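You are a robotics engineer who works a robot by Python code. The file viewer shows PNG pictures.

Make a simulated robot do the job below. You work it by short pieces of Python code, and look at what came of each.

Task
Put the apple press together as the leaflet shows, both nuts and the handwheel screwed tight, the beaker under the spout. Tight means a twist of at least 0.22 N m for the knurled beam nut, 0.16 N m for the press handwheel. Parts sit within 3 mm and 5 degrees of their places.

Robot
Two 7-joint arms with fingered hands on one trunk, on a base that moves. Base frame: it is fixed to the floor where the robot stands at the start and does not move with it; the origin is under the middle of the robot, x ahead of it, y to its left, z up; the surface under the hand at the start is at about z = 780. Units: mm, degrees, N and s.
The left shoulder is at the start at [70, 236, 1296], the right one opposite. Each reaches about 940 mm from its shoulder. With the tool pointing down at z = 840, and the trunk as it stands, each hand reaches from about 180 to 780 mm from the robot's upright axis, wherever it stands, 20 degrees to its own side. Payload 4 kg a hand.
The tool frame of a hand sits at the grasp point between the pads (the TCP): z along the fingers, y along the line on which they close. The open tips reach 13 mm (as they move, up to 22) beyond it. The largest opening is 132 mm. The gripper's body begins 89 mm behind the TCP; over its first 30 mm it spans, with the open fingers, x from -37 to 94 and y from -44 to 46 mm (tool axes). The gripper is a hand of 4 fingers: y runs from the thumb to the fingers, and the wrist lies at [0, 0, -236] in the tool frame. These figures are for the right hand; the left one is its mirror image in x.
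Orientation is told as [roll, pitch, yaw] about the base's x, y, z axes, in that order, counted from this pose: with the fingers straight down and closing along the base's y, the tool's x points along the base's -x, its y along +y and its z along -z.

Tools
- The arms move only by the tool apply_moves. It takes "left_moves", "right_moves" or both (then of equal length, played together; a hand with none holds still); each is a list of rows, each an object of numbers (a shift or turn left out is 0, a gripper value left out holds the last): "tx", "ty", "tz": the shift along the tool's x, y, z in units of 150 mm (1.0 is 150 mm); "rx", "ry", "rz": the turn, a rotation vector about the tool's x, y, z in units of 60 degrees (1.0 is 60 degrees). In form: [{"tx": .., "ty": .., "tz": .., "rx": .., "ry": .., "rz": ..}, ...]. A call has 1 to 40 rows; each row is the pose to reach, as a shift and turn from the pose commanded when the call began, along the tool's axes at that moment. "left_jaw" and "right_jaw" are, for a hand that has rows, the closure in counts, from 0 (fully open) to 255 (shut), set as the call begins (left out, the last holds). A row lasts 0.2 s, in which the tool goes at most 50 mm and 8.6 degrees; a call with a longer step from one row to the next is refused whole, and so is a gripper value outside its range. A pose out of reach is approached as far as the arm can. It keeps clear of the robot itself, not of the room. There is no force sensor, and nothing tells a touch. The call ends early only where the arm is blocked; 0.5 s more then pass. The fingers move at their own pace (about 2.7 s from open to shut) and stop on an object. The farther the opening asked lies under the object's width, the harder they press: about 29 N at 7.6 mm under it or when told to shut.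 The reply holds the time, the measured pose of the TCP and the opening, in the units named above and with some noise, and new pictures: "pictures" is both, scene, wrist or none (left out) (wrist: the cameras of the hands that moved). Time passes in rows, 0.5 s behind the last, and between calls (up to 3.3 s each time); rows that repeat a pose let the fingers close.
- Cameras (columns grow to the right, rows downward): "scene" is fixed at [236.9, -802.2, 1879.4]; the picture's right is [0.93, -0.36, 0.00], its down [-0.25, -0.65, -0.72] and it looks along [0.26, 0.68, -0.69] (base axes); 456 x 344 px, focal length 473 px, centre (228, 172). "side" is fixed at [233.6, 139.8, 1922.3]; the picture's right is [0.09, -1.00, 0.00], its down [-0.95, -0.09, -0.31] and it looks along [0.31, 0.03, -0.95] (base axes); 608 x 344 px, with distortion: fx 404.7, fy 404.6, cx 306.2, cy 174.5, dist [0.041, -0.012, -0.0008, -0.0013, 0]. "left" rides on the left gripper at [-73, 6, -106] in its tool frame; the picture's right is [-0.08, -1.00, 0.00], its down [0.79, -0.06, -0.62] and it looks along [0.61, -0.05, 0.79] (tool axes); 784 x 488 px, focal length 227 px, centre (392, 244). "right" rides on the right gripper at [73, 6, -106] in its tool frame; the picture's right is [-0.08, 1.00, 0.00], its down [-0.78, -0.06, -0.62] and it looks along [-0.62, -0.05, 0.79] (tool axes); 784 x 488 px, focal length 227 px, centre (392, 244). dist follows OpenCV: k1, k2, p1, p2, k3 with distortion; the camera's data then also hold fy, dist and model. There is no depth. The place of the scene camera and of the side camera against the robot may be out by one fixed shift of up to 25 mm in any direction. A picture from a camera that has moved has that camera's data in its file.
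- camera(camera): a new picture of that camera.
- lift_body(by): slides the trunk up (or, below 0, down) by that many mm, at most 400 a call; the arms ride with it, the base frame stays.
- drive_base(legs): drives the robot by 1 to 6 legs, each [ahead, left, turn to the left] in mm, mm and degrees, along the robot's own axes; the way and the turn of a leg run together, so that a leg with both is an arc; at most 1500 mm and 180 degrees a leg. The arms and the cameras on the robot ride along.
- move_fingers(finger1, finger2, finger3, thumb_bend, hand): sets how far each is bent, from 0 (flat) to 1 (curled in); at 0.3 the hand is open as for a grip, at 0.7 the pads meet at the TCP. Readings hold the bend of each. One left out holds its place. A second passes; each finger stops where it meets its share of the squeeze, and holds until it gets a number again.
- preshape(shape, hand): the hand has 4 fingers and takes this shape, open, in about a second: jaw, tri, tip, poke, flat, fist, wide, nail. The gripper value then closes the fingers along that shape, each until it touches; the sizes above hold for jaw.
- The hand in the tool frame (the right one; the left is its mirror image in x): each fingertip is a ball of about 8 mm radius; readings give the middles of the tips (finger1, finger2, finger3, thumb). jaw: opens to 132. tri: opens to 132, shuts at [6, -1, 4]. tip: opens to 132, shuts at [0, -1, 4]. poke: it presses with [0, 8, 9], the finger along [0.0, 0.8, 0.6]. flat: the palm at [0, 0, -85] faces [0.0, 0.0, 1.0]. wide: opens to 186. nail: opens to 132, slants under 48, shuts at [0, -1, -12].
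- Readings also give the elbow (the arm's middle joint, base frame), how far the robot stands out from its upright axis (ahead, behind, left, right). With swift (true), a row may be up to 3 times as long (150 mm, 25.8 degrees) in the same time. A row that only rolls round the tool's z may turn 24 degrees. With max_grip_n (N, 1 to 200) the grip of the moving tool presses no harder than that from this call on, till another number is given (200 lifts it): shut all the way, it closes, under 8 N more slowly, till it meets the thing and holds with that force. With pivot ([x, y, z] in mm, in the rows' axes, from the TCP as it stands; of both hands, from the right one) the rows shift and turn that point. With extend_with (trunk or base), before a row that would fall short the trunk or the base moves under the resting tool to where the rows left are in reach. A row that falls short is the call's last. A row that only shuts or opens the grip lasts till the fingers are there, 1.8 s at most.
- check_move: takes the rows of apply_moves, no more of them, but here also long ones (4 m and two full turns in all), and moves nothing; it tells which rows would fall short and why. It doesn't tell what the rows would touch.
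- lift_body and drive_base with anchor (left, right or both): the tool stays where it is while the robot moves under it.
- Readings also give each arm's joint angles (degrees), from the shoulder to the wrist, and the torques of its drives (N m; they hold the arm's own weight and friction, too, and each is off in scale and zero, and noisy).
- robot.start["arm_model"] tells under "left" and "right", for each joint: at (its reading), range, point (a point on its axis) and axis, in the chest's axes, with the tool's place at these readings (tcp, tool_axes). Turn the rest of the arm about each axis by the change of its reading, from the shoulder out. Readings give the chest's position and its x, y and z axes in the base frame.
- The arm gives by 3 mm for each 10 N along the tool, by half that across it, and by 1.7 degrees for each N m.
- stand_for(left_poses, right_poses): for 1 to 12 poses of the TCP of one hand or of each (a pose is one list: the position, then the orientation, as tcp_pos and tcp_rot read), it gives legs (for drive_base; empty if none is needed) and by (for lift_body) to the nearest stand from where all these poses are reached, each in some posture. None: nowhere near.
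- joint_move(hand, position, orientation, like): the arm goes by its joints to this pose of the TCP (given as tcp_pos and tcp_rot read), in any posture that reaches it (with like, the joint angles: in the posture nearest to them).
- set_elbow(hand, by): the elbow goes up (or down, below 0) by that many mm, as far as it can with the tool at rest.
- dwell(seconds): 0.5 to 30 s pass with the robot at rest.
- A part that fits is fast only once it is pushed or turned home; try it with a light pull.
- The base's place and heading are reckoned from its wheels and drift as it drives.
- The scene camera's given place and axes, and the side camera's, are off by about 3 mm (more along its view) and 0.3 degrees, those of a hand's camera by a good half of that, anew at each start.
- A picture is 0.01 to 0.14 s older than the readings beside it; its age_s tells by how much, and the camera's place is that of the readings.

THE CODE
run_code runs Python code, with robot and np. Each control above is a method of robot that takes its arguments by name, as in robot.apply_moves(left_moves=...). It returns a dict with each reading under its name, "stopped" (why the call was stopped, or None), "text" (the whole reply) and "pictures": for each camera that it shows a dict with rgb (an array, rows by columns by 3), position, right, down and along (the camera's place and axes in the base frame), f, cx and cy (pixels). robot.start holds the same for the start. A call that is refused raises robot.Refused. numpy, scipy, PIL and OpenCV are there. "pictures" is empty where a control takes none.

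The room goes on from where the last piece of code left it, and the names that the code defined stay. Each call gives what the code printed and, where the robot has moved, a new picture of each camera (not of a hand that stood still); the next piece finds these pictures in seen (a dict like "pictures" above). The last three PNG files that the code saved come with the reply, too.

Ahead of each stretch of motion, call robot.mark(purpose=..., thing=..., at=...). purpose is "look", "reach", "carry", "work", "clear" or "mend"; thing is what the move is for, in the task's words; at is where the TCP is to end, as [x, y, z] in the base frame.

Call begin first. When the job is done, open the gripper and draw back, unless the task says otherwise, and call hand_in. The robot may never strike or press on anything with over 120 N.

Request:
begin()

```text
The code runs in /workdir/runs/start0.
time_s: 0.0
left_tcp_pos: [521.3, 399.0, 1072.9]
left_tcp_rot: [0.0, 0.1, 0.0]
left_width: 131.9
left_shape: jaw
left_bend: [0.3, 0.3, 0.3, 0.3]
left_fingertips: [[-22.9, 74.2, 4.8], [0.5, 73.4, 5.3], [23.4, 74.3, 4.7], [0.2, -76.0, 4.2]]
left_joint angles: [-34.7, 138.9, 18.6, 102.4, -54.5, 31.7, -133.8]
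left_joint torques: [19.78, 6.03, 5.66, -5.48, 0.16, -0.13, 0.08]
left_elbow: [247.1, 456.9, 1500.8]
right_tcp_pos: [546.5, -118.9, 1047.7]
right_tcp_rot: [0.0, 0.1, 0.0]
right_width: 131.9
right_shape: jaw
right_bend: [0.3, 0.3, 0.3, 0.3]
right_fingertips: [[23.1, 74.2, 4.4], [0.3, 74.9, 4.5], [-23.0, 74.1, 5.0], [0.1, -74.4, 4.1]]
right_joint angles: [108.2, 25.3, -104.7, 95.0, -81.8, 15.6, 68.8]
right_joint torques: [18.16, -0.97, 8.01, -1.1, 0.18, 0.11, 0.26]
right_elbow: [384.7, -352.5, 1389.6]
trunk travel left (down, up): [-775.0, 165.0]
robot x, y, heading: [-1.2, 3.3, -0.1]
stands out: [621.0, 288.0, 540.0, 429.0]
chest position: [4.4, 0.1, 1295.1]
chest axes: [[1.0, 0.0, -0.0038], [0.0, 1.0, -0.0009], [0.0038, 0.0009, 1.0]]
at 0 s; pictures: scene, right, left, side
```

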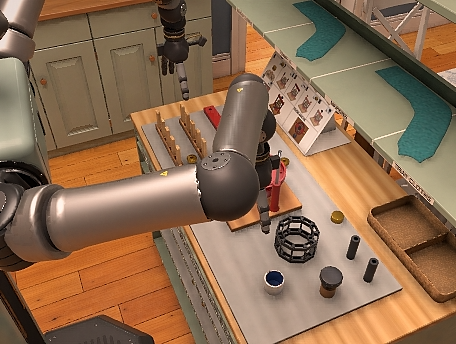

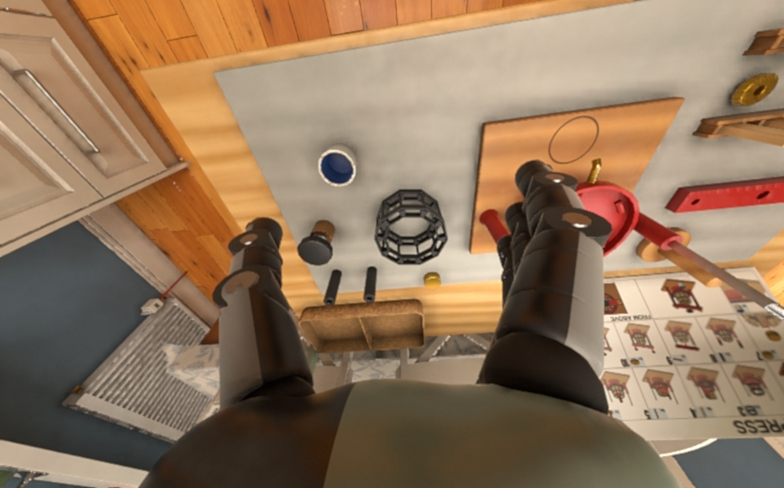

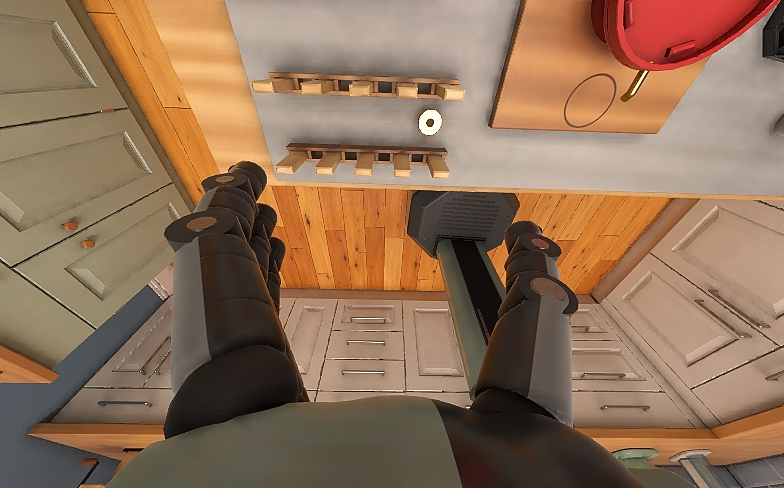

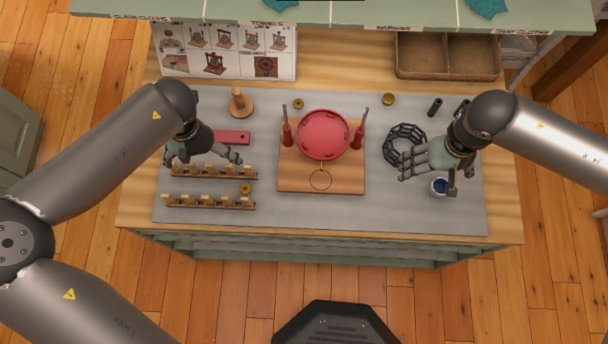

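```python
from PIL import Image
import cv2, json
print(robot.start.keys())
for k,v in robot.start['pictures'].items():
    print(k, {a:(b if a!='rgb' else b.shape) for a,b in v.items()})
print(robot.start['arm_model'])
def crop(img,box,s,name,rot=0):
    im=Image.fromarray(img).crop(box)
    im=im.resize((int(im.width*s),int(im.height*s)),Image.LANCZOS)
    if rot: im=im.rotate(rot,expand=True)
    im.save(name)
P=robot.start['pictures']
crop(P['right']['rgb'],(584,250,784,450),6,'a.png',180)
crop(P['side']['rgb'],(140,0,520,250),4,'b.png')
crop(P['scene']['rgb'],(130,30,456,344),4,'c.png')
```

```text
dict_keys(['stopped', 'text', 'time_s', 'left_tcp_pos', 'left_tcp_rot', 'left_width', 'left_shape', 'left_bend', 'left_fingertips', 'left_joint angles', 'left_joint torques', 'left_elbow', 'right_tcp_pos', 'right_tcp_rot', 'right_width', 'right_shape', 'right_bend', 'right_fingertips', 'right_joint angles', 'right_joint torques', 'right_elbow', 'trunk travel left (down, up)', 'robot x, y, heading', 'stands out', 'chest position', 'chest axes', 'pictures', 'arm_model'])
scene {'position': array([ 236.9, -802.2, 1879.4]), 'right': array([ 0.9344, -0.3563,  0.    ]), 'down': array([-0.2461, -0.6453, -0.7232]), 'along': array([ 0.2577,  0.6758, -0.6906]), 'f': 472.6, 'cx': 228.0, 'cy': 172.0, 'age_s': 0.029, 'rgb': (344, 456, 3)}
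right {'position': array([ 474.1, -112. , 1152.5]), 'right': array([ 0.0781,  0.997 , -0.0013]), 'down': array([ 0.7857, -0.0607,  0.6155]), 'along': array([ 0.6136, -0.0491, -0.7881]), 'f': 227.0, 'cx': 392.0, 'cy': 244.0, 'age_s': 0.033, 'rgb': (488, 784, 3)}
left {'position': array([ 594.8,  404. , 1178.1]), 'right': array([ 0.0773, -0.997 ,  0.0014]), 'down': array([-0.7843, -0.0599,  0.6174]), 'along': array([-0.6155, -0.0488, -0.7866]), 'f': 227.0, 'cx': 392.0, 'cy': 244.0, 'age_s': 0.02, 'rgb': (488, 784, 3)}
side {'position': array([ 233.6,  139.8, 1922.3]), 'right': array([ 0.0912, -0.9958,  0.    ]), 'down': array([-0.9455, -0.0866, -0.314 ]), 'along': array([ 0.3127,  0.0286, -0.9494]), 'f': 404.7, 'cx': 306.2, 'cy': 174.5, 'fy': 404.6, 'dist': array([ 0.041 , -0.012 , -0.0008, -0.0013,  0.    ]), 'model': 'radial', 'age_s': 0.041, 'rgb': (344, 608, 3)}
{'left': {'at': [-34.7, 138.94, 18.63, 102.43, -54.55, 31.65, -133.84], 'range': [[-66.0, 170.0], [-23.0, 147.0], [-147.0, 147.0], [2.0, 144.0], [-84.0, 84.0], [-115.0, 115.0], [-172.0, 172.0]], 'point': [[65.1, 161.1, 0.7], [65.1, 234.4, 0.7], [109.6, 302.8, 65.6], [241.6, 454.8, 205.4], [481.3, 367.9, 85.0], [511.4, 396.5, 18.5], [511.8, 396.5, -36.5]], 'axis': [[0.0, -1.0, -0.0009], [0.8243, 0.0005, -0.5661], [-0.4269, -0.6562, -0.6222], [-0.089, 0.7152, -0.6933], [-0.6105, -0.5891, -0.5293], [-0.6926, 0.7213, -0.0038], [-0.0065, -0.001, 1.0]], 'slides': [False, False, False, False, False, False, False], 'tcp': [513.0, 396.7, -217.9], 'tool_axes': [[-1.0, 0.0, -0.0065], [-0.0001, 1.0, 0.001], [0.0065, 0.001, -1.0]]}, 'right': {'at': [108.21, 25.29, -104.73, 95.01, -81.81, 15.61, 68.76], 'range': [[-66.0, 170.0], [-23.0, 147.0], [-147.0, 147.0], [2.0, 144.0], [-84.0, 84.0], [-115.0, 115.0], [-172.0, 172.0]],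 'point': [[65.1, -163.4, 0.4], [65.1, -236.7, 0.3], [154.5, -281.2, 30.1], [377.9, -357.7, 96.0], [516.9, -114.1, 67.0], [537.0, -121.7, -8.5], [537.4, -121.7, -63.5]], 'axis': [[0.0, -1.0, -0.0009], [0.3161, 0.0008, -0.9487], [0.8578, -0.4274, 0.2854], [-0.2026, 0.2291, 0.9521], [0.8958, -0.3495, 0.2747], [0.3627, 0.9319, 0.0026], [0.0064, 0.0004, -1.0]], 'slides': [False, False, False, False, False, False, False], 'tcp': [538.5, -121.7, -244.8], 'tool_axes': [[-1.0, 0.0005, -0.0064], [0.0005, 1.0, 0.0004], [0.0064, 0.0004, -1.0]]}}
at 0 s; pictures: a.png, b.png, c.png
```

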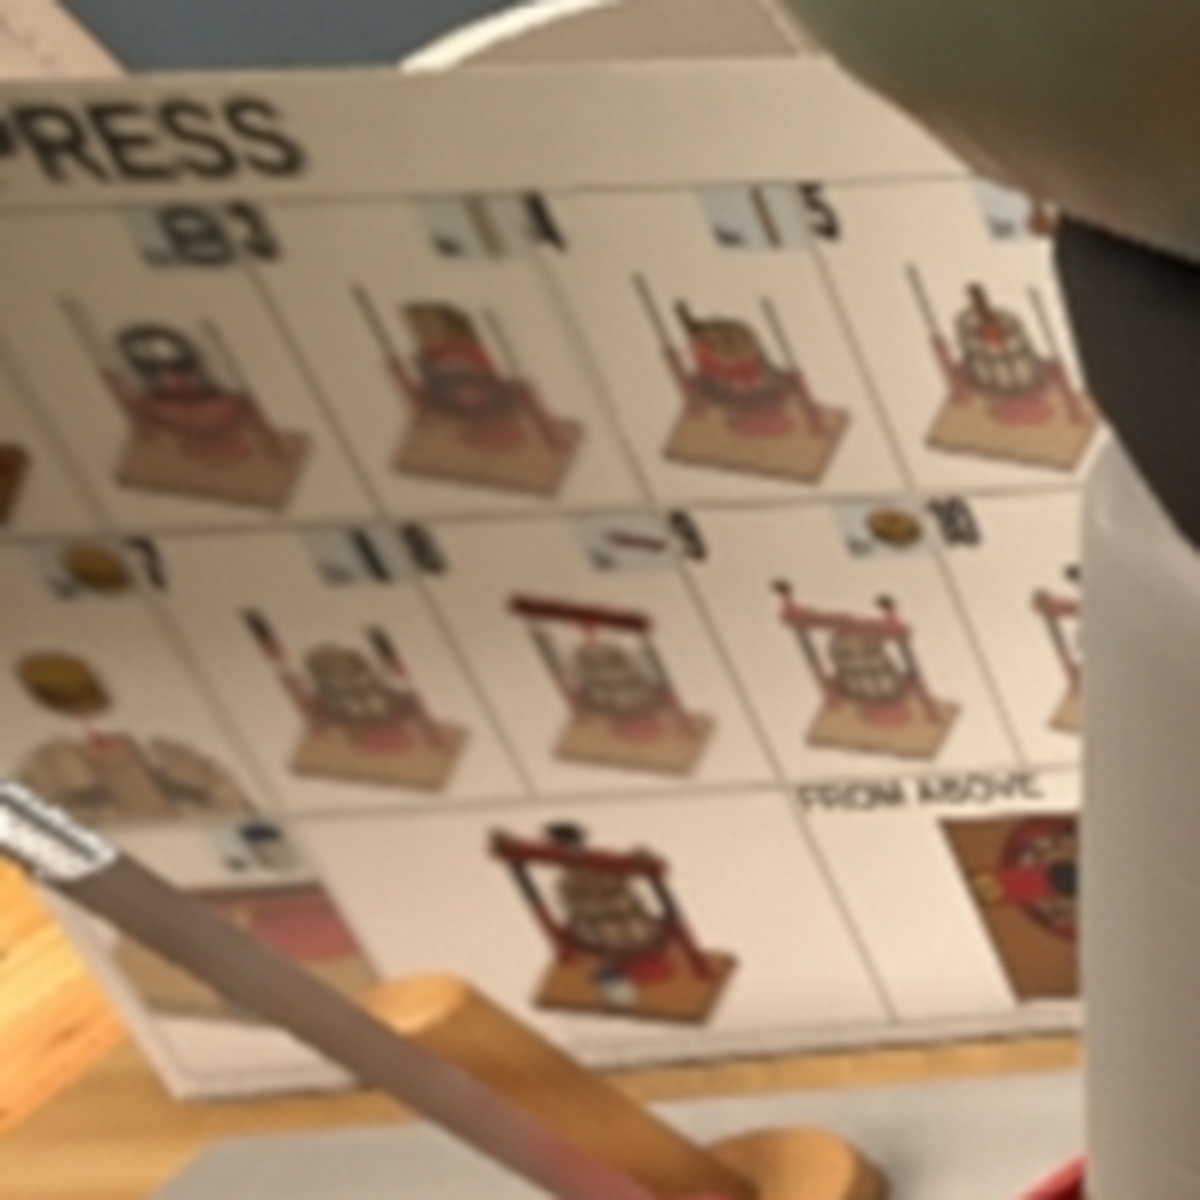

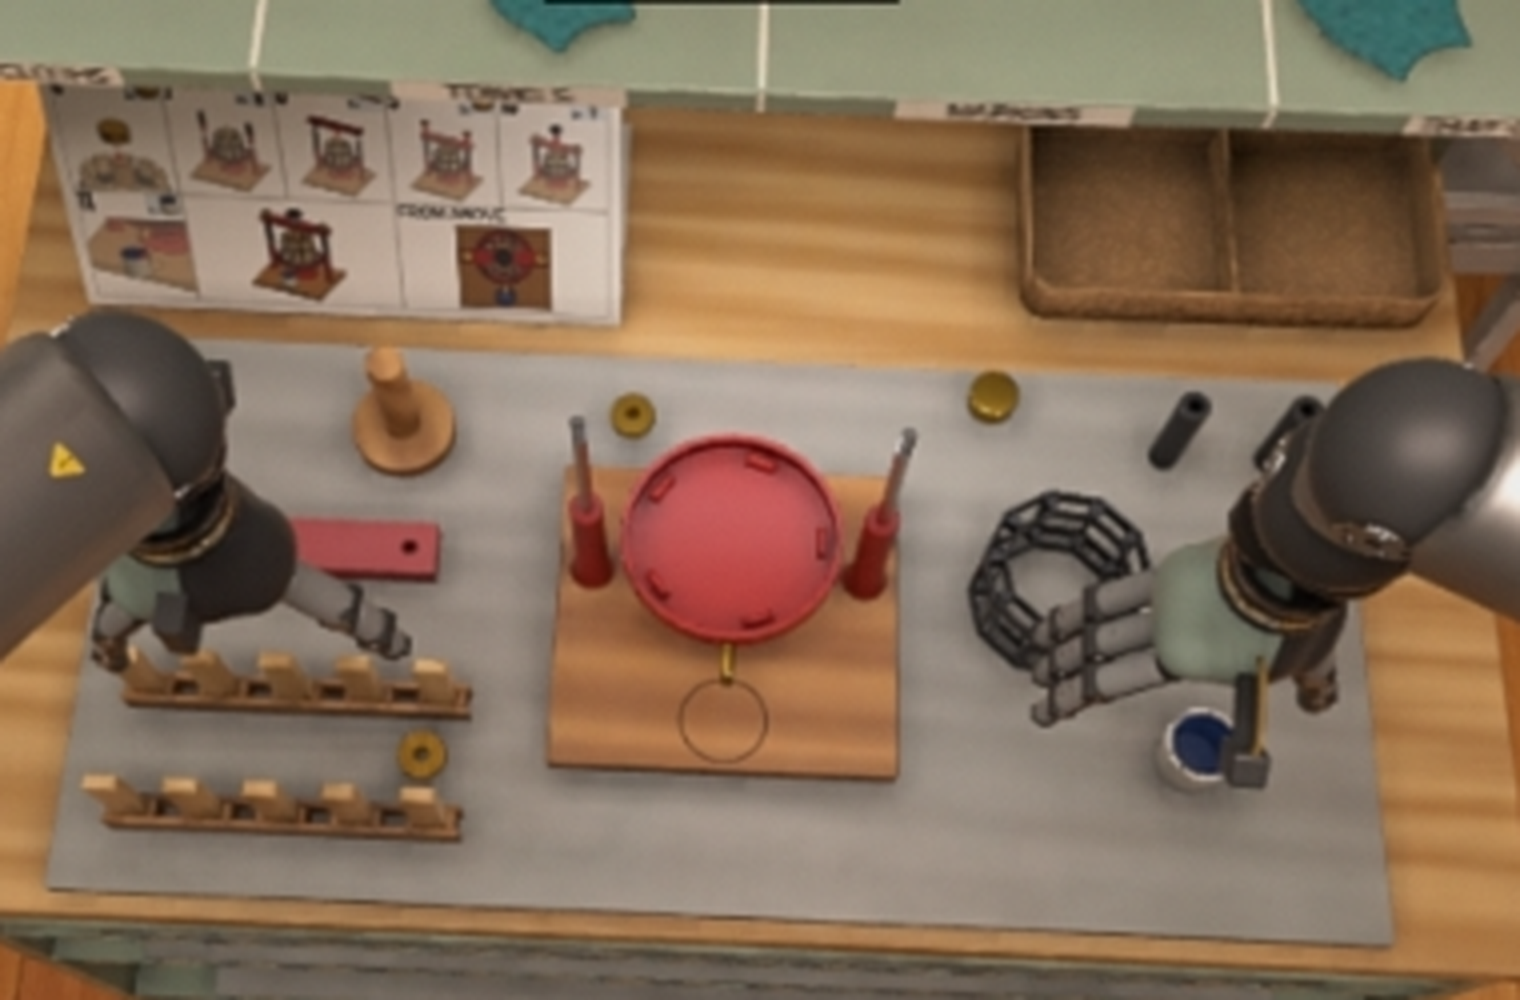

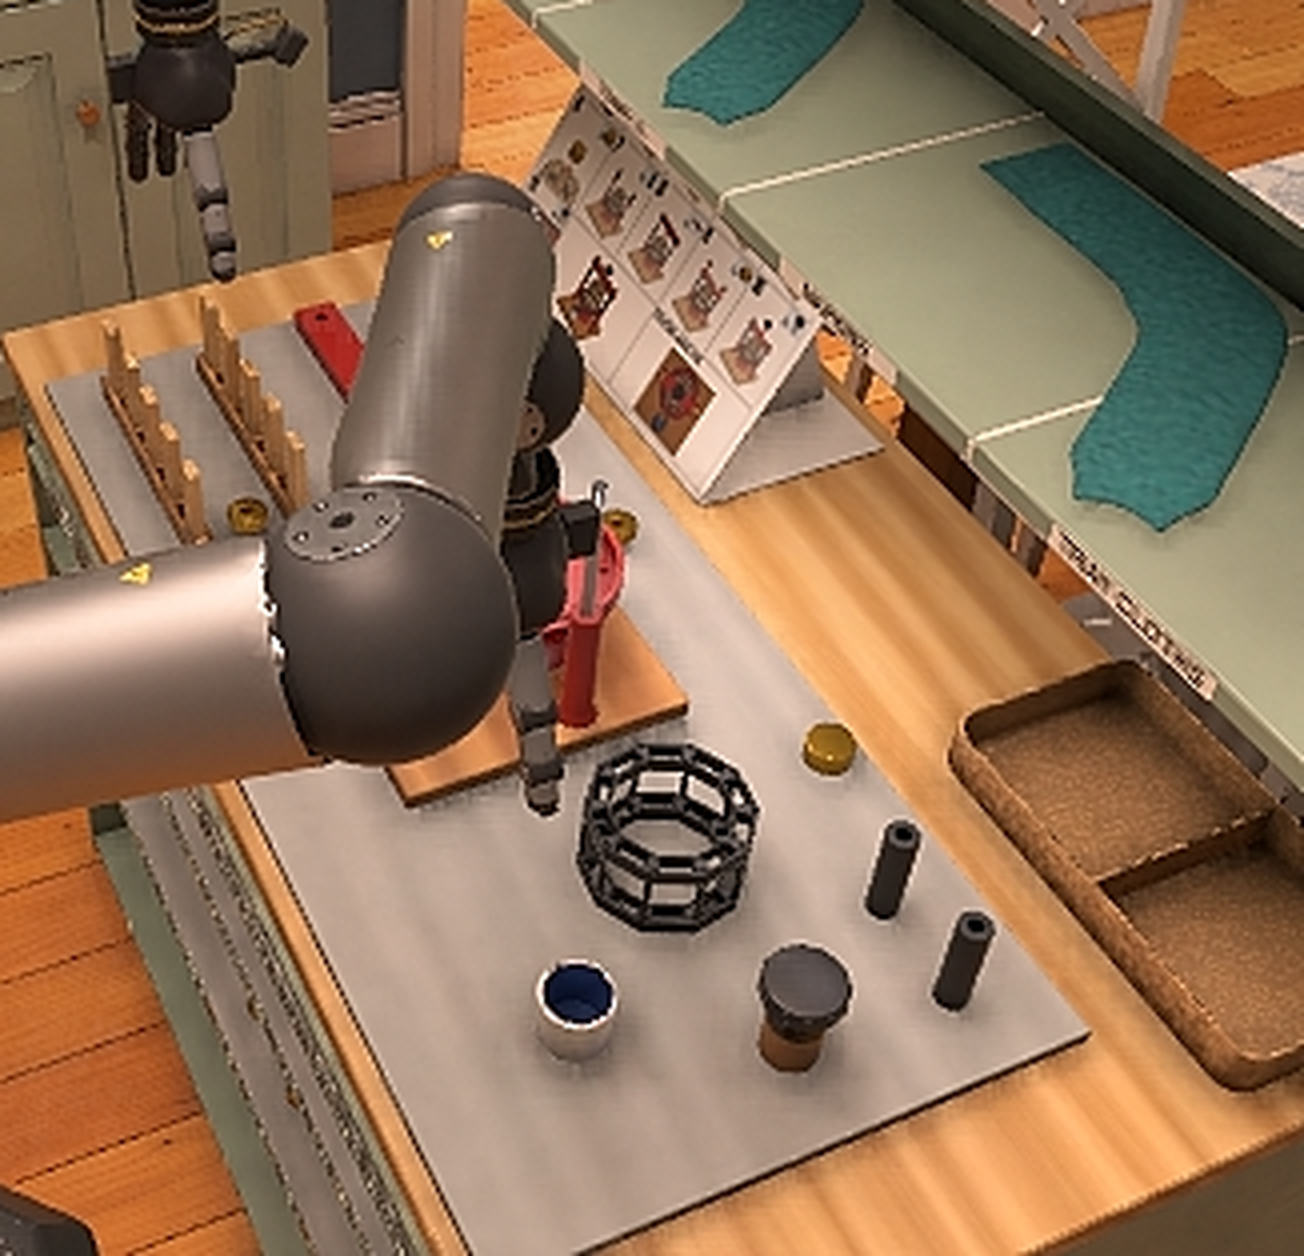

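```python
from scipy.spatial.transform import Rotation as Rot
from scipy.optimize import least_squares
from PIL import ImageDraw
np.set_printoptions(precision=2,suppress=True,linewidth=160)
def camR(c): return np.array([c['right'],c['down'],c['along']],float)
def ray(c,u,v):
    if 'dist' in c and c.get('dist') is not None:
        K=np.array([[c['f'],0,c['cx']],[0,c['fy'],c['cy']],[0,0,1.]])
        x,y=cv2.undistortPoints(np.array([[[u,v]]],float),K,np.array(c['dist']))[0,0]
    else:
        x=(u-c['cx'])/c['f'];y=(v-c['cy'])/c['f']
    d=np.array([x,y,1.])@camR(c)
    return np.array(c['position'],float),d/np.linalg.norm(d)
def onz(c,u,v,z):
    o,d=ray(c,u,v);return o+d*(z-o[2])/d[2]
def proj(c,p):
    p=np.atleast_2d(np.array(p,float));q=(p-np.array(c['position']))@camR(c).T
    x=q[:,0]/q[:,2];y=q[:,1]/q[:,2]
    if 'dist' in c and c.get('dist') is not None:
        k1,k2,p1,p2,k3=c['dist'];r2=x*x+y*y;g=1+k1*r2+k2*r2*r2+k3*r2**3
        x,y=x*g+2*p1*x*y+p2*(r2+2*x*x),y*g+p1*(r2+2*y*y)+2*p2*x*y
        return np.c_[c['f']*x+c['cx'],c['fy']*y+c['cy']]
    return np.c_[c['f']*x+c['cx'],c['f']*y+c['cy']]
def tri(obs):
    A=np.zeros((3,3));b=np.zeros(3)
    for c,u,v in obs:
        o,d=ray(c,u,v);M=np.eye(3)-np.outer(d,d);A+=M;b+=M@o
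    p=np.linalg.solve(A,b)
    return p,[ (proj(c,p)[0]-[u,v]).round(1).tolist() for c,u,v in obs]
def zoom(c,box,s,name,pts=None,grid=10,lines=None,gam=1.0):
    img=c['rgb'] if isinstance(c,dict) else c
    if gam!=1.0: img=(255*(img/255.)**gam)
    img=np.clip(img,0,255).astype(np.uint8)
    box=[int(b) for b in box]
    im=Image.fromarray(img).crop(box);im=im.resize((int(im.width*s),int(im.height*s)),Image.BICUBIC)
    d=ImageDraw.Draw(im)
    f=lambda u,v:((u-box[0]+OFF)*s,(v-box[1]+OFF)*s)
    if grid:
        for u in range((box[0]//grid+1)*grid,box[2],grid):
            x=f(u,0)[0];d.line([(x,0),(x,8)],fill=(0,255,0));d.text((x+2,8),str(u),fill=(0,255,0))
        for v in range((box[1]//grid+1)*grid,box[3],grid):
            y=f(0,v)[1];d.line([(0,y),(8,y)],fill=(0,255,0));d.text((10,y-5),str(v),fill=(0,255,0))
        for u in range((box[0]//grid+1)*grid,box[2],grid):
            for v in range((box[1]//grid+1)*grid,box[3],grid):
                x,y=f(u,v);d.ellipse([x-1,y-1,x+1,y+1],fill=(0,255,0))
    if pts is not None:
        for u,v in proj(c,pts):
            x,y=f(u,v);d.ellipse([x-2,y-2,x+2,y+2],fill=(0,255,255))
    if lines is not None:
        for L in lines:
            d.line([f(u,v) for u,v in proj(c,L)],fill=(0,255,255))
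    im.save(name)
OFF=0.5
def avg(cam,n=6):
    ps=[robot.camera(camera=cam)['pictures'][cam] for i in range(n)]
    c=dict(ps[0]);c['rgb']=np.mean([p['rgb'].astype(float) for p in ps],0)
    for k in('position','right','down','along'): c[k]=np.mean([p[k] for p in ps],0)
    return c
import time;t=time.time()
V0={k:avg(k,6) for k in('left','right','side','scene')}
print(time.time()-t, robot.camera(camera='side')['time_s'])
zoom(V0['right'],(280,130,520,320),6,'a.png')
zoom(V0['right'],(460,10,784,320),4,'b.png',grid=20)
zoom(V0['left'],(240,0,784,200),3,'c.png',grid=20)
```

```text
Traceback (most recent call last):
  File "code2", line 62, in <module>
    print(time.time()-t, robot.camera(camera='side')['time_s'])
                         ~~~~~~~~~~~~~~~~~~~~~~~~~~~^^^^^^^^^^
KeyError: 'time_s'
at 0 s; pictures: none, as the robot has not moved
```

```python
r=robot.camera(camera='side');print(r.keys(),r['text'])
zoom(V0['right'],(280,130,520,320),6,'a.png')
zoom(V0['right'],(460,10,784,320),4,'b.png',grid=20)
zoom(V0['left'],(240,0,784,200),3,'c.png',grid=20)
```

```text
dict_keys(['stopped', 'text', 'taken', 'pictures']) taken
at 0 s; pictures: a.png, b.png, c.png
```

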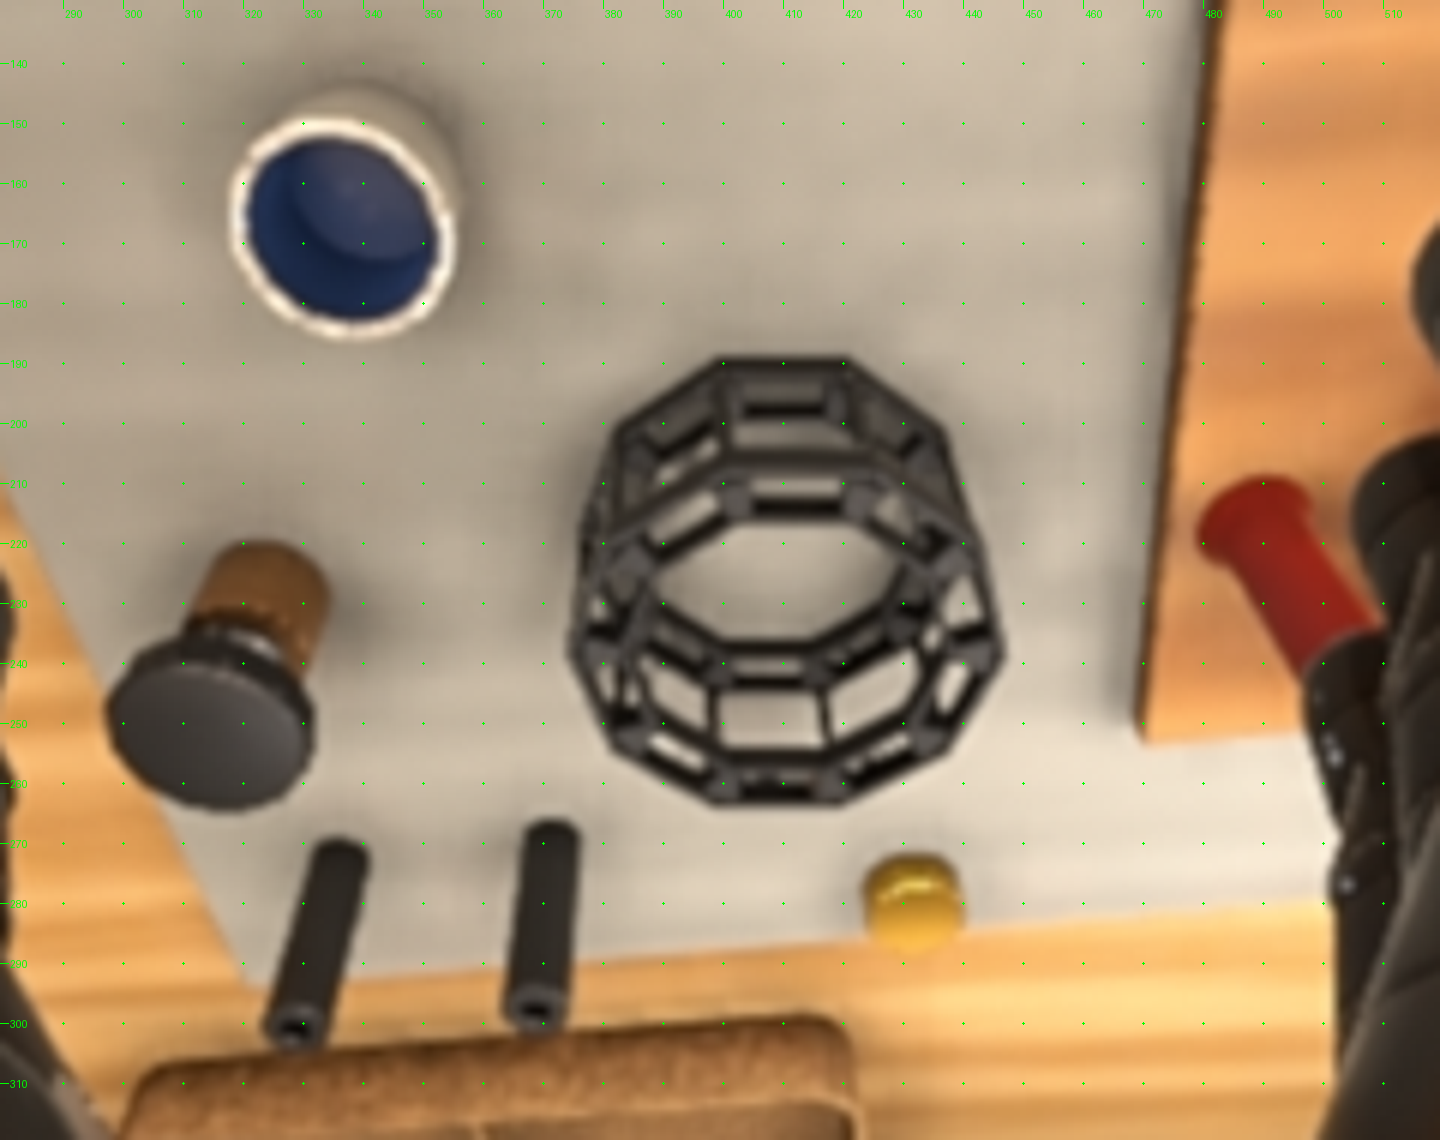

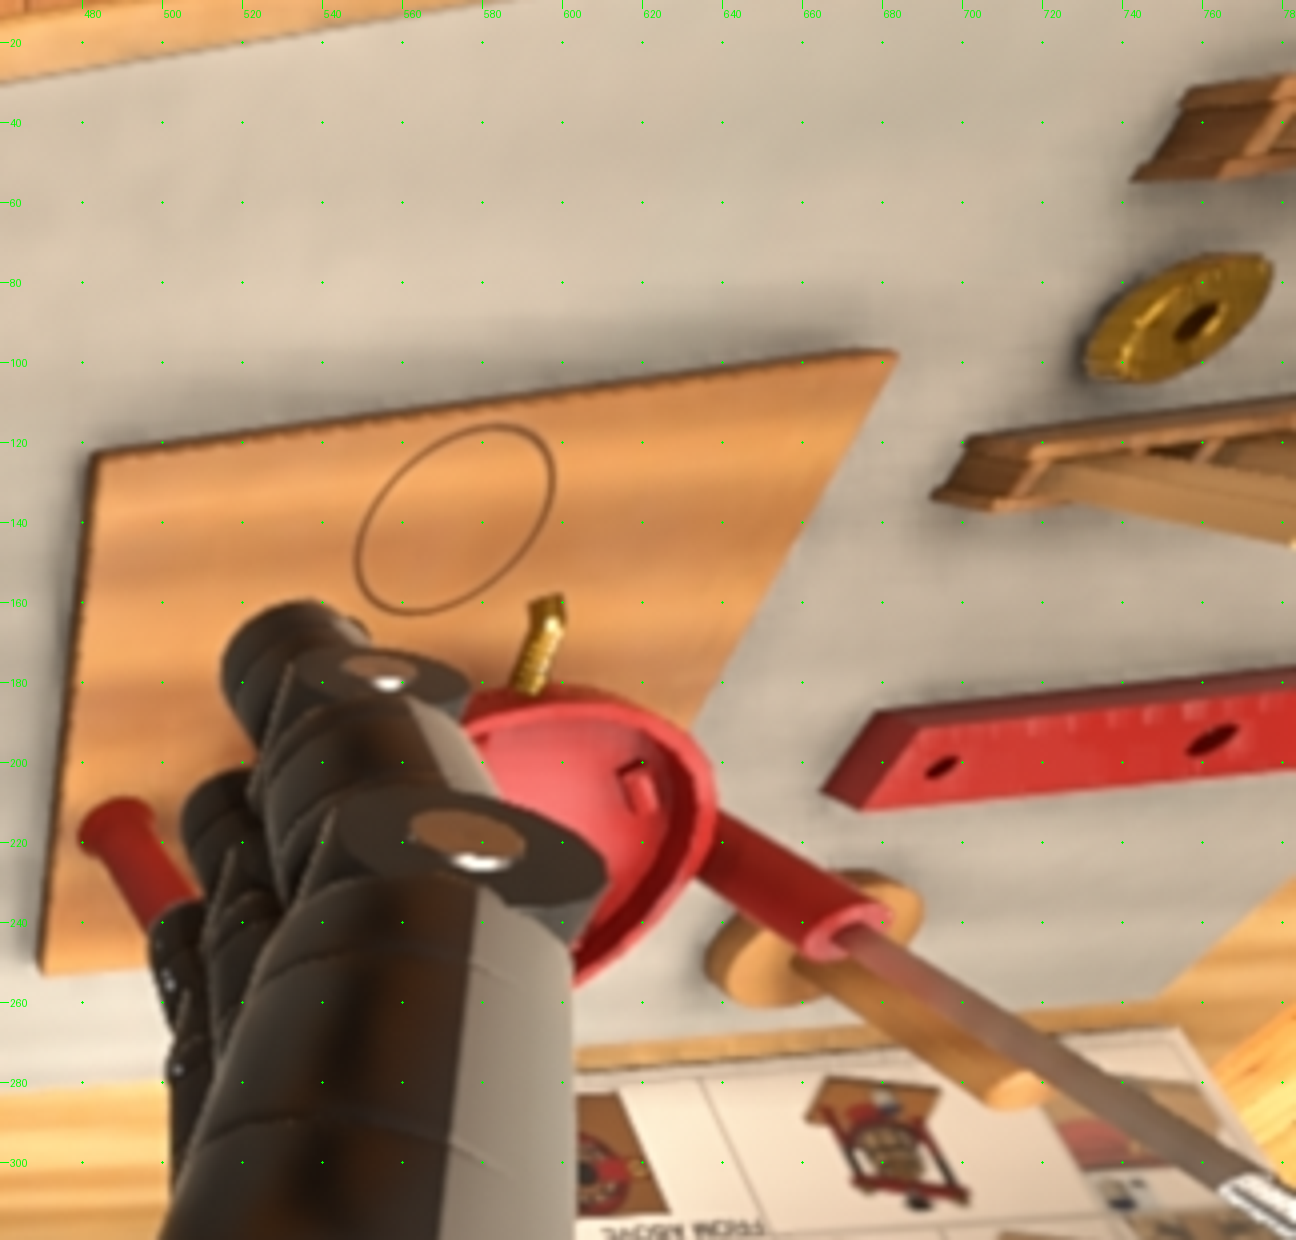

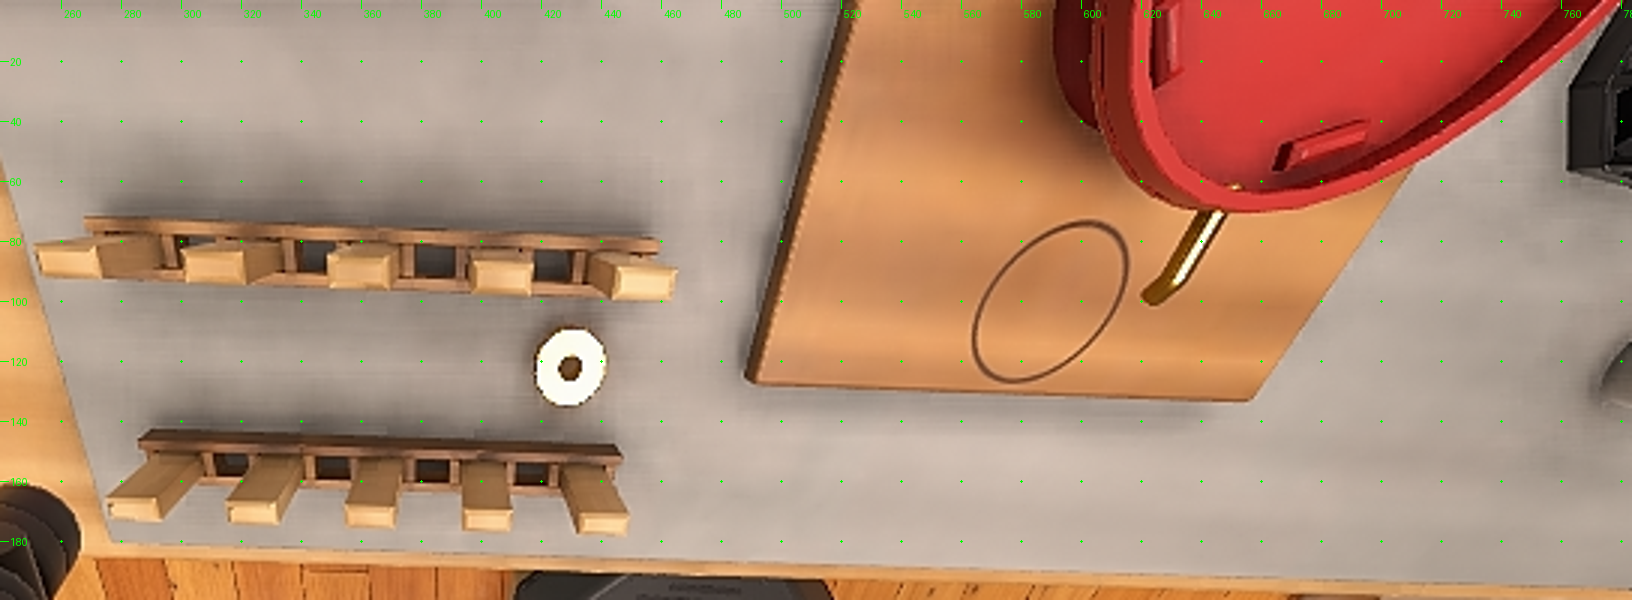

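```python
OFF=0.0
L,R,S,C=V0['left'],V0['right'],V0['side'],V0['scene']
print(tri([(R,684.5,98.5),(L,492.5,128.5)]))
print(tri([(R,483.5,123.5),(L,657.5,133.5)]))
print('nut',tri([(R,759,90.5),(L,430,122.5)]))
print('spout',tri([(R,596,160),(L,624,100)]))
zoom(S,(260,80,440,210),8,'a.png')
zoom(S,(150,70,290,225),8,'b.png')
zoom(C,(220,160,410,320),7,'c.png')
```

```text
(array([534.39, 251.98, 814.24]), [[-0.1, 0.2], [-0.0, 0.1]])
(array([545.1 ,   5.11, 812.44]), [[-0.4, 1.3], [-1.1, 1.0]])
nut (array([533.93, 343.54, 809.68]), [[-0.6, 0.6], [-0.2, 0.4]])
spout (array([584.44, 131.92, 867.14]), [[-0.0, 0.1], [-0.0, 0.1]])
at 0 s; pictures: a.png, b.png, c.png
```

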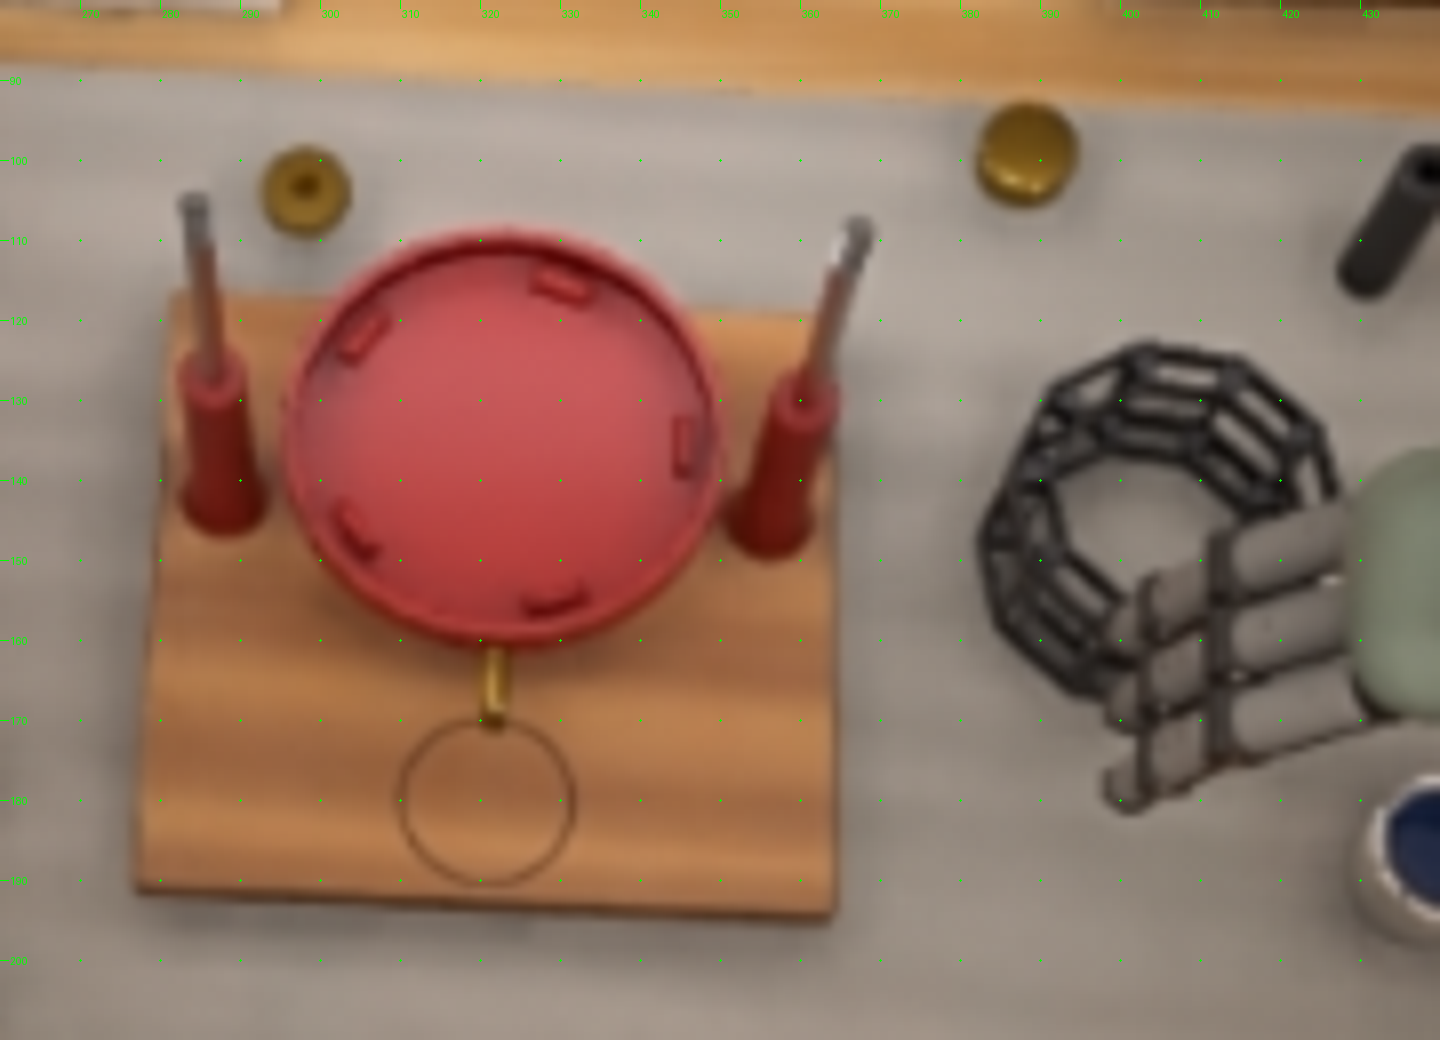

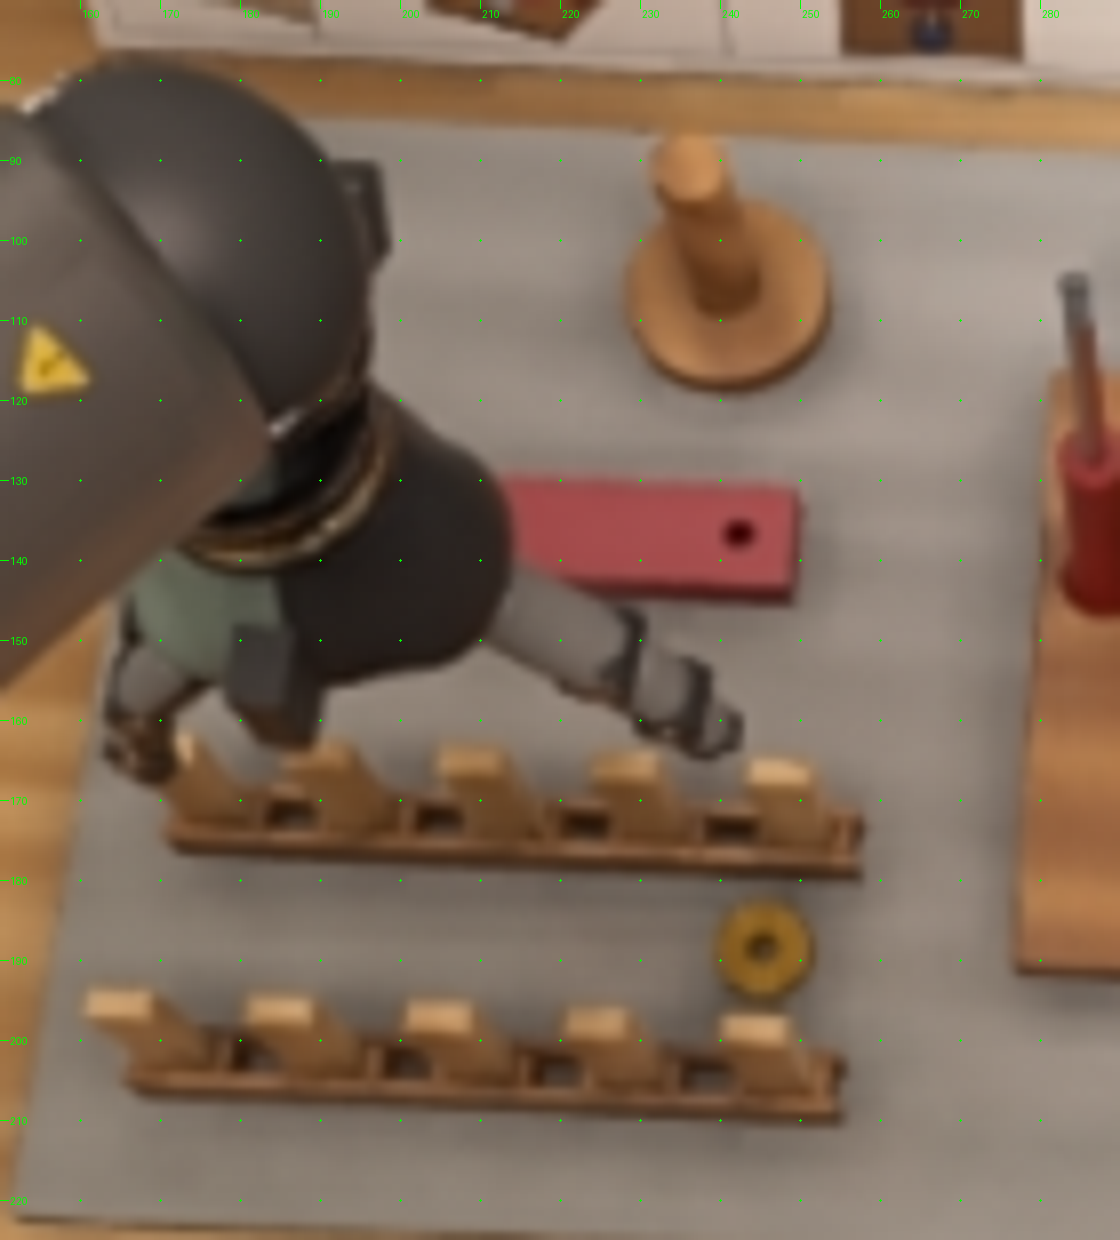

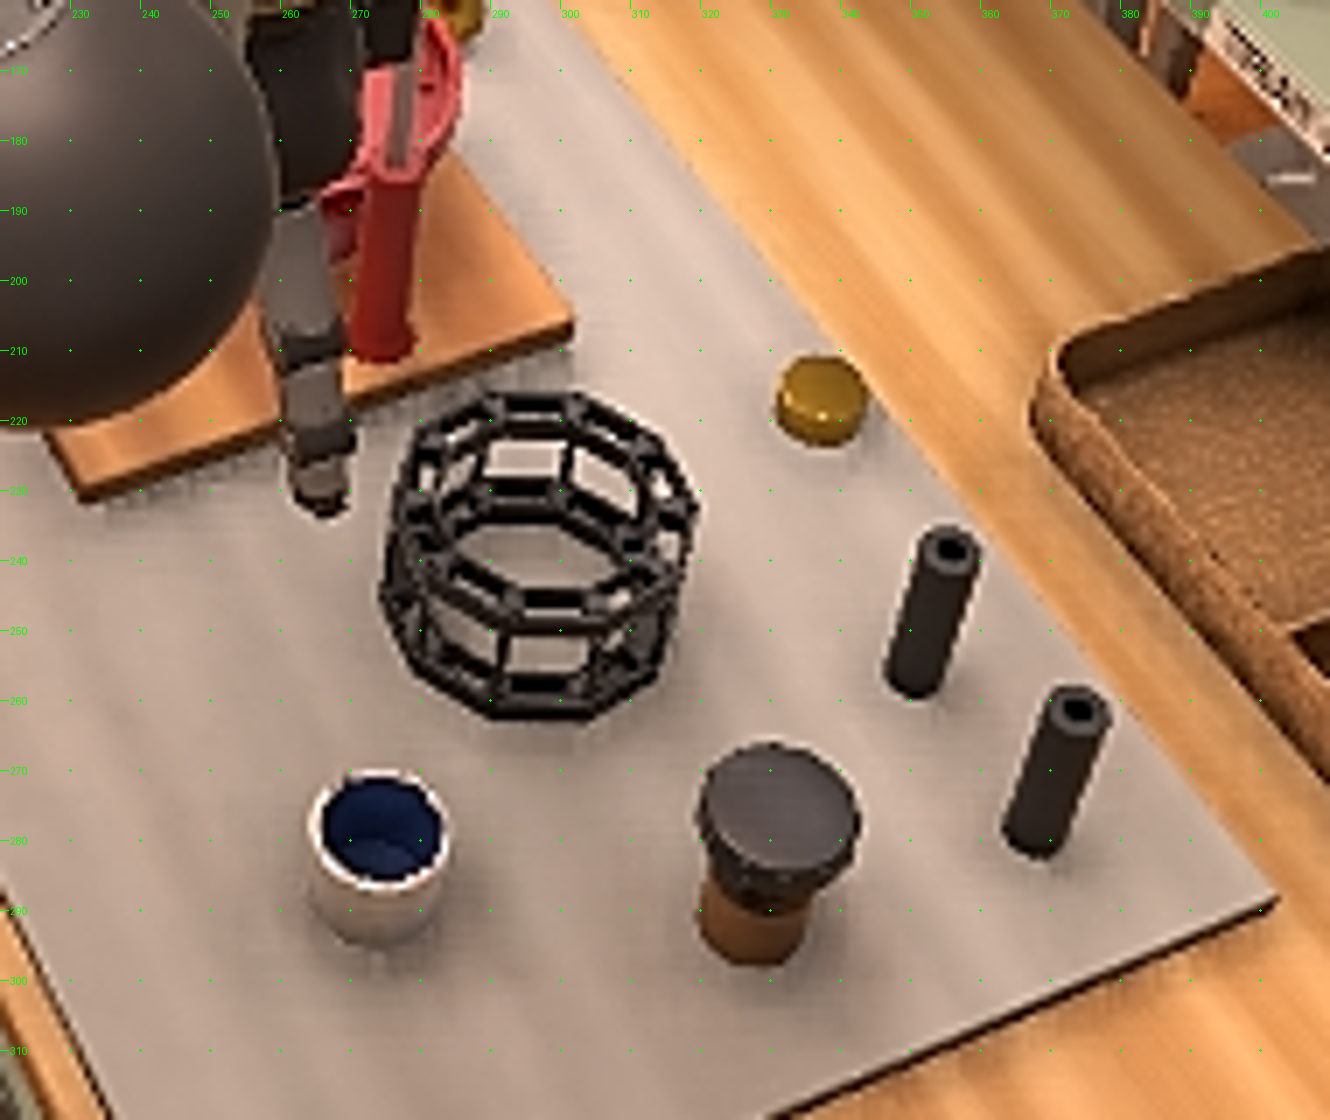

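```python
zoom(R,(195,55,245,95),12,'a.png')
obs0={
'bNL':dict(R=(684.5,98.5),L=(492.5,128.5),S=(277,190.5)),
'bNR':dict(R=(483.5,123.5),L=(657.5,133.5),S=(364,193.7),C=(231.5,229.5)),
'bFR':dict(R=(470.5,253.5),S=(364.3,119.3),C=(302,205.5)),
'nut1':dict(R=(759,90.5),L=(430,122.5),S=(245.3,188.2),C=(191.7,159)),
'cap':dict(R=(431.5,282),S=(388.5,98),C=(337.3,215.5)),
'sl1':dict(R=(368.5,297.5),S=(438.5,101.3),C=(355.7,238.5)),
'sl2':dict(R=(328.5,300.7),S=(466.5,102.7),C=(373.8,261.2)),
'beaker':dict(R=(336.5,167.5),C=(274.5,278.2)),
'wheel':dict(R=(314.5,252),C=(331.2,275.5)),
'mFR':dict(R=(320.5,293.5),C=(402.3,288)),
'mNR':dict(R=(215,72),S=(488,236)),
'mNL':dict(L=(277,180),S=(152,222),C=(141.7,125.5)),
'circ':dict(R=(573,140.5),L=(590,101),S=(321,180.3)),
'beamR':dict(R=(694.7,201.3),S=(242.3,136.5)),
'colL':dict(R=(671.3,242),S=(286.5,127)),
'colR':dict(S=(360.5,129.8),C=(276.7,183)),
'rodR':dict(S=(367.3,108.5),C=(280,151.5)),
'stem':dict(R=(714,281.5),S=(236,91)),
'spout':dict(R=(596,160),L=(624,100),S=(321.7,170)),
}
cams0=dict(R=R,L=L,S=S,C=C)
def adj(c,x):
    c=dict(c);M=Rot.from_rotvec(np.radians(x[3:6])).as_matrix()
    c['position']=np.array(c['position'])+x[:3]
    for k in('right','down','along'): c[k]=M@np.array(c[k])
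    return c
names=list(obs0)
p0=np.array([tri([(cams0[k],*uv) for k,uv in obs0[n].items()])[0] for n in names])
def mk(x):
    sh=x[24:27]
    return dict(R=adj(R,x[0:6]),L=adj(L,x[6:12]),S=adj(S,x[12:18]+np.r_[sh,0,0,0]),C=adj(C,x[18:24]+np.r_[sh,0,0,0]))
def res(x):
    cs=mk(x);P=x[27:].reshape(-1,3);r=[]
    for n,p in zip(names,P):
        for k,uv in obs0[n].items(): r+=list((proj(cs[k],p)[0]-uv)/0.6)
    r+=list(x[:24]/np.array([1.5]*3+[.2]*3+[1.5]*3+[.2]*3+[3]*3+[.3]*3+[3]*3+[.3]*3))+list(x[24:27]/15)
    return np.array(r)
s=least_squares(res,np.r_[np.zeros(27),p0.ravel()],loss='soft_l1')
print(s.x[:24].reshape(4,6),s.x[24:27])
cs0=mk(s.x)
for n,p in zip(names,s.x[27:].reshape(-1,3)): print(n,p,{k:(proj(cs0[k],p)[0]-uv).round(1).tolist() for k,uv in obs0[n].items()})
xS=s.x[12:18]+np.r_[s.x[24:27],0,0,0];xC=s.x[18:24]+np.r_[s.x[24:27],0,0,0]
```

```text
[[ 0.4  -0.29  0.59 -0.08 -0.09  0.13]
 [-0.31  0.26 -0.5   0.1   0.1  -0.02]
 [ 0.37 -0.19  0.72  0.06 -0.08 -0.15]
 [-0.74  0.29 -1.05 -0.06  0.07 -0.08]] [-10.49   2.56  -8.19]
bNL [534.09 252.77 812.87] {'R': [0.1, -0.5], 'L': [0.0, -0.5], 'S': [0.4, -0.3]}
bNR [545.1    5.7  811.54] {'R': [0.3, 0.4], 'L': [-0.2, 0.2], 'S': [0.8, 0.4], 'C': [0.4, 0.1]}
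bFR [777.    18.53 811.28] {'R': [-0.4, 0.1], 'S': [-0.4, 0.3], 'C': [-0.0, -0.4]}
nut1 [533.3  344.34 808.58] {'R': [-0.1, -0.1], 'L': [-0.1, 0.1], 'S': [0.1, 0.0], 'C': [0.3, -1.3]}
cap [857.36 -53.97 808.31] {'R': [0.2, 0.0], 'S': [0.1, 0.2], 'C': [0.1, 0.0]}
sl1 [ 824.1  -185.56  870.13] {'R': [-0.1, 0.1], 'S': [-0.1, -0.1], 'C': [-0.1, 0.1]}
sl2 [ 827.28 -265.3   870.48] {'R': [-0.0, -0.1], 'S': [0.0, -0.5], 'C': [-0.2, 0.1]}
beaker [ 581.12 -199.83  834.36] {'R': [0.0, 0.2], 'C': [-0.3, 0.2]}
wheel [ 707.97 -260.4   863.7 ] {'R': [0.0, 0.0], 'C': [-0.0, 0.0]}
mFR [ 898.73 -321.55  789.96] {'R': [-0.1, -0.1], 'C': [0.1, -0.1]}
mNR [ 462.94 -344.79  780.88] {'R': [-0.0, 0.0], 'S': [-0.1, 0.1]}
mNL [419.1  595.28 791.16] {'L': [0.2, 0.2], 'S': [-0.5, -0.6], 'C': [0.0, 0.5]}
circ [575.89 132.38 814.37] {'R': [-0.2, 0.7], 'L': [-0.2, 1.0], 'S': [-0.1, -0.6]}
beamR [688.99 374.66 811.46] {'R': [-0.0, 0.1], 'S': [-0.1, 0.3]}
colL [682.91 237.66 916.88] {'R': [-0.0, 0.1], 'S': [-0.1, 0.3]}
colR [693.35  38.03 917.29] {'S': [0.0, -0.2], 'C': [-0.2, 0.1]}
rodR [ 693.72   36.97 1037.55] {'S': [-0.0, 0.0], 'C': [0.0, -0.0]}
stem [792.19 393.43 896.11] {'R': [0.0, -0.1], 'S': [0.1, -0.2]}
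spout [584.33 132.68 865.81] {'R': [0.2, -0.8], 'L': [0.2, -0.8], 'S': [-0.0, 1.0]}
at 0 s; pictures: a.png
```

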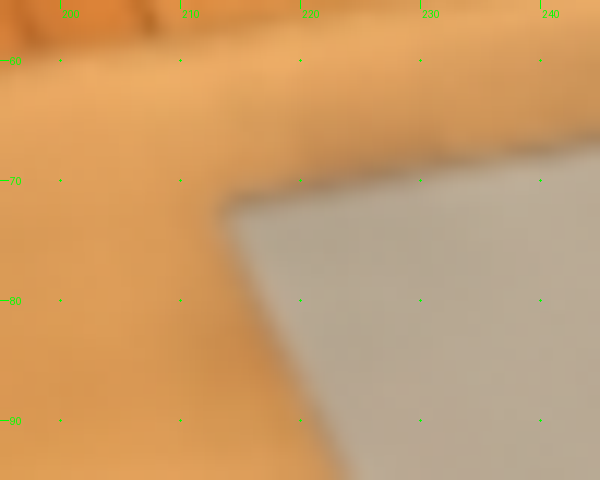

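```python
S=cs0['S'];C=cs0['C'];R=cs0['R'];L=cs0['L']
for su in [(203.5,19),(331,25),(458,31)]:
    for cu in [(263.5,33.5),(310.3,79),(373,140)]:
        print(su,cu,tri([(S,*su),(C,*cu)]))
print('leaflet corner',tri([(S,295,81),(C,306,155)]))
zoom(L,(245,60,470,190),7,'a.png')
zoom(C,(135,90,225,180),12,'b.png')
zoom(S,(145,15,305,90),10,'c.png',grid=0)
```

```text
(203.5, 19) (263.5, 33.5) (array([ 809.76,  421.77, 1169.75]), [[0.0, -0.2], [-0.1, 0.0]])
(203.5, 19) (310.3, 79) (array([1062.15,  536.54,  869.79]), [[0.2, -4.6], [-2.8, 2.2]])
(203.5, 19) (373, 140) (array([1666.19,  807.96,  151.99]), [[0.9, -9.1], [-7.0, 4.5]])
(331, 25) (263.5, 33.5) (array([ 680.44,  141.39, 1334.32]), [[-0.3, 3.6], [1.9, -1.8]])
(331, 25) (310.3, 79) (array([ 821.05,  141.  , 1170.36]), [[0.1, -0.8], [-0.4, 0.4]])
(331, 25) (373, 140) (array([1078.66,  139.69,  869.91]), [[0.7, -5.2], [-3.8, 2.8]])
(458, 31) (263.5, 33.5) (array([ 599.07,  -33.64, 1436.69]), [[-1.4, 6.9], [3.5, -3.3]])
(458, 31) (310.3, 79) (array([ 689.37,  -73.39, 1333.07]), [[-0.5, 2.5], [1.5, -1.3]])
(458, 31) (373, 140) (array([ 833.1 , -136.89, 1168.1 ]), [[0.5, -1.9], [-1.4, 1.1]])
leaflet corner (array([907.86, 239.51, 786.58]), [[0.1, -0.8], [-0.6, 0.3]])
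at 0 s; pictures: a.png, b.png, c.png
```

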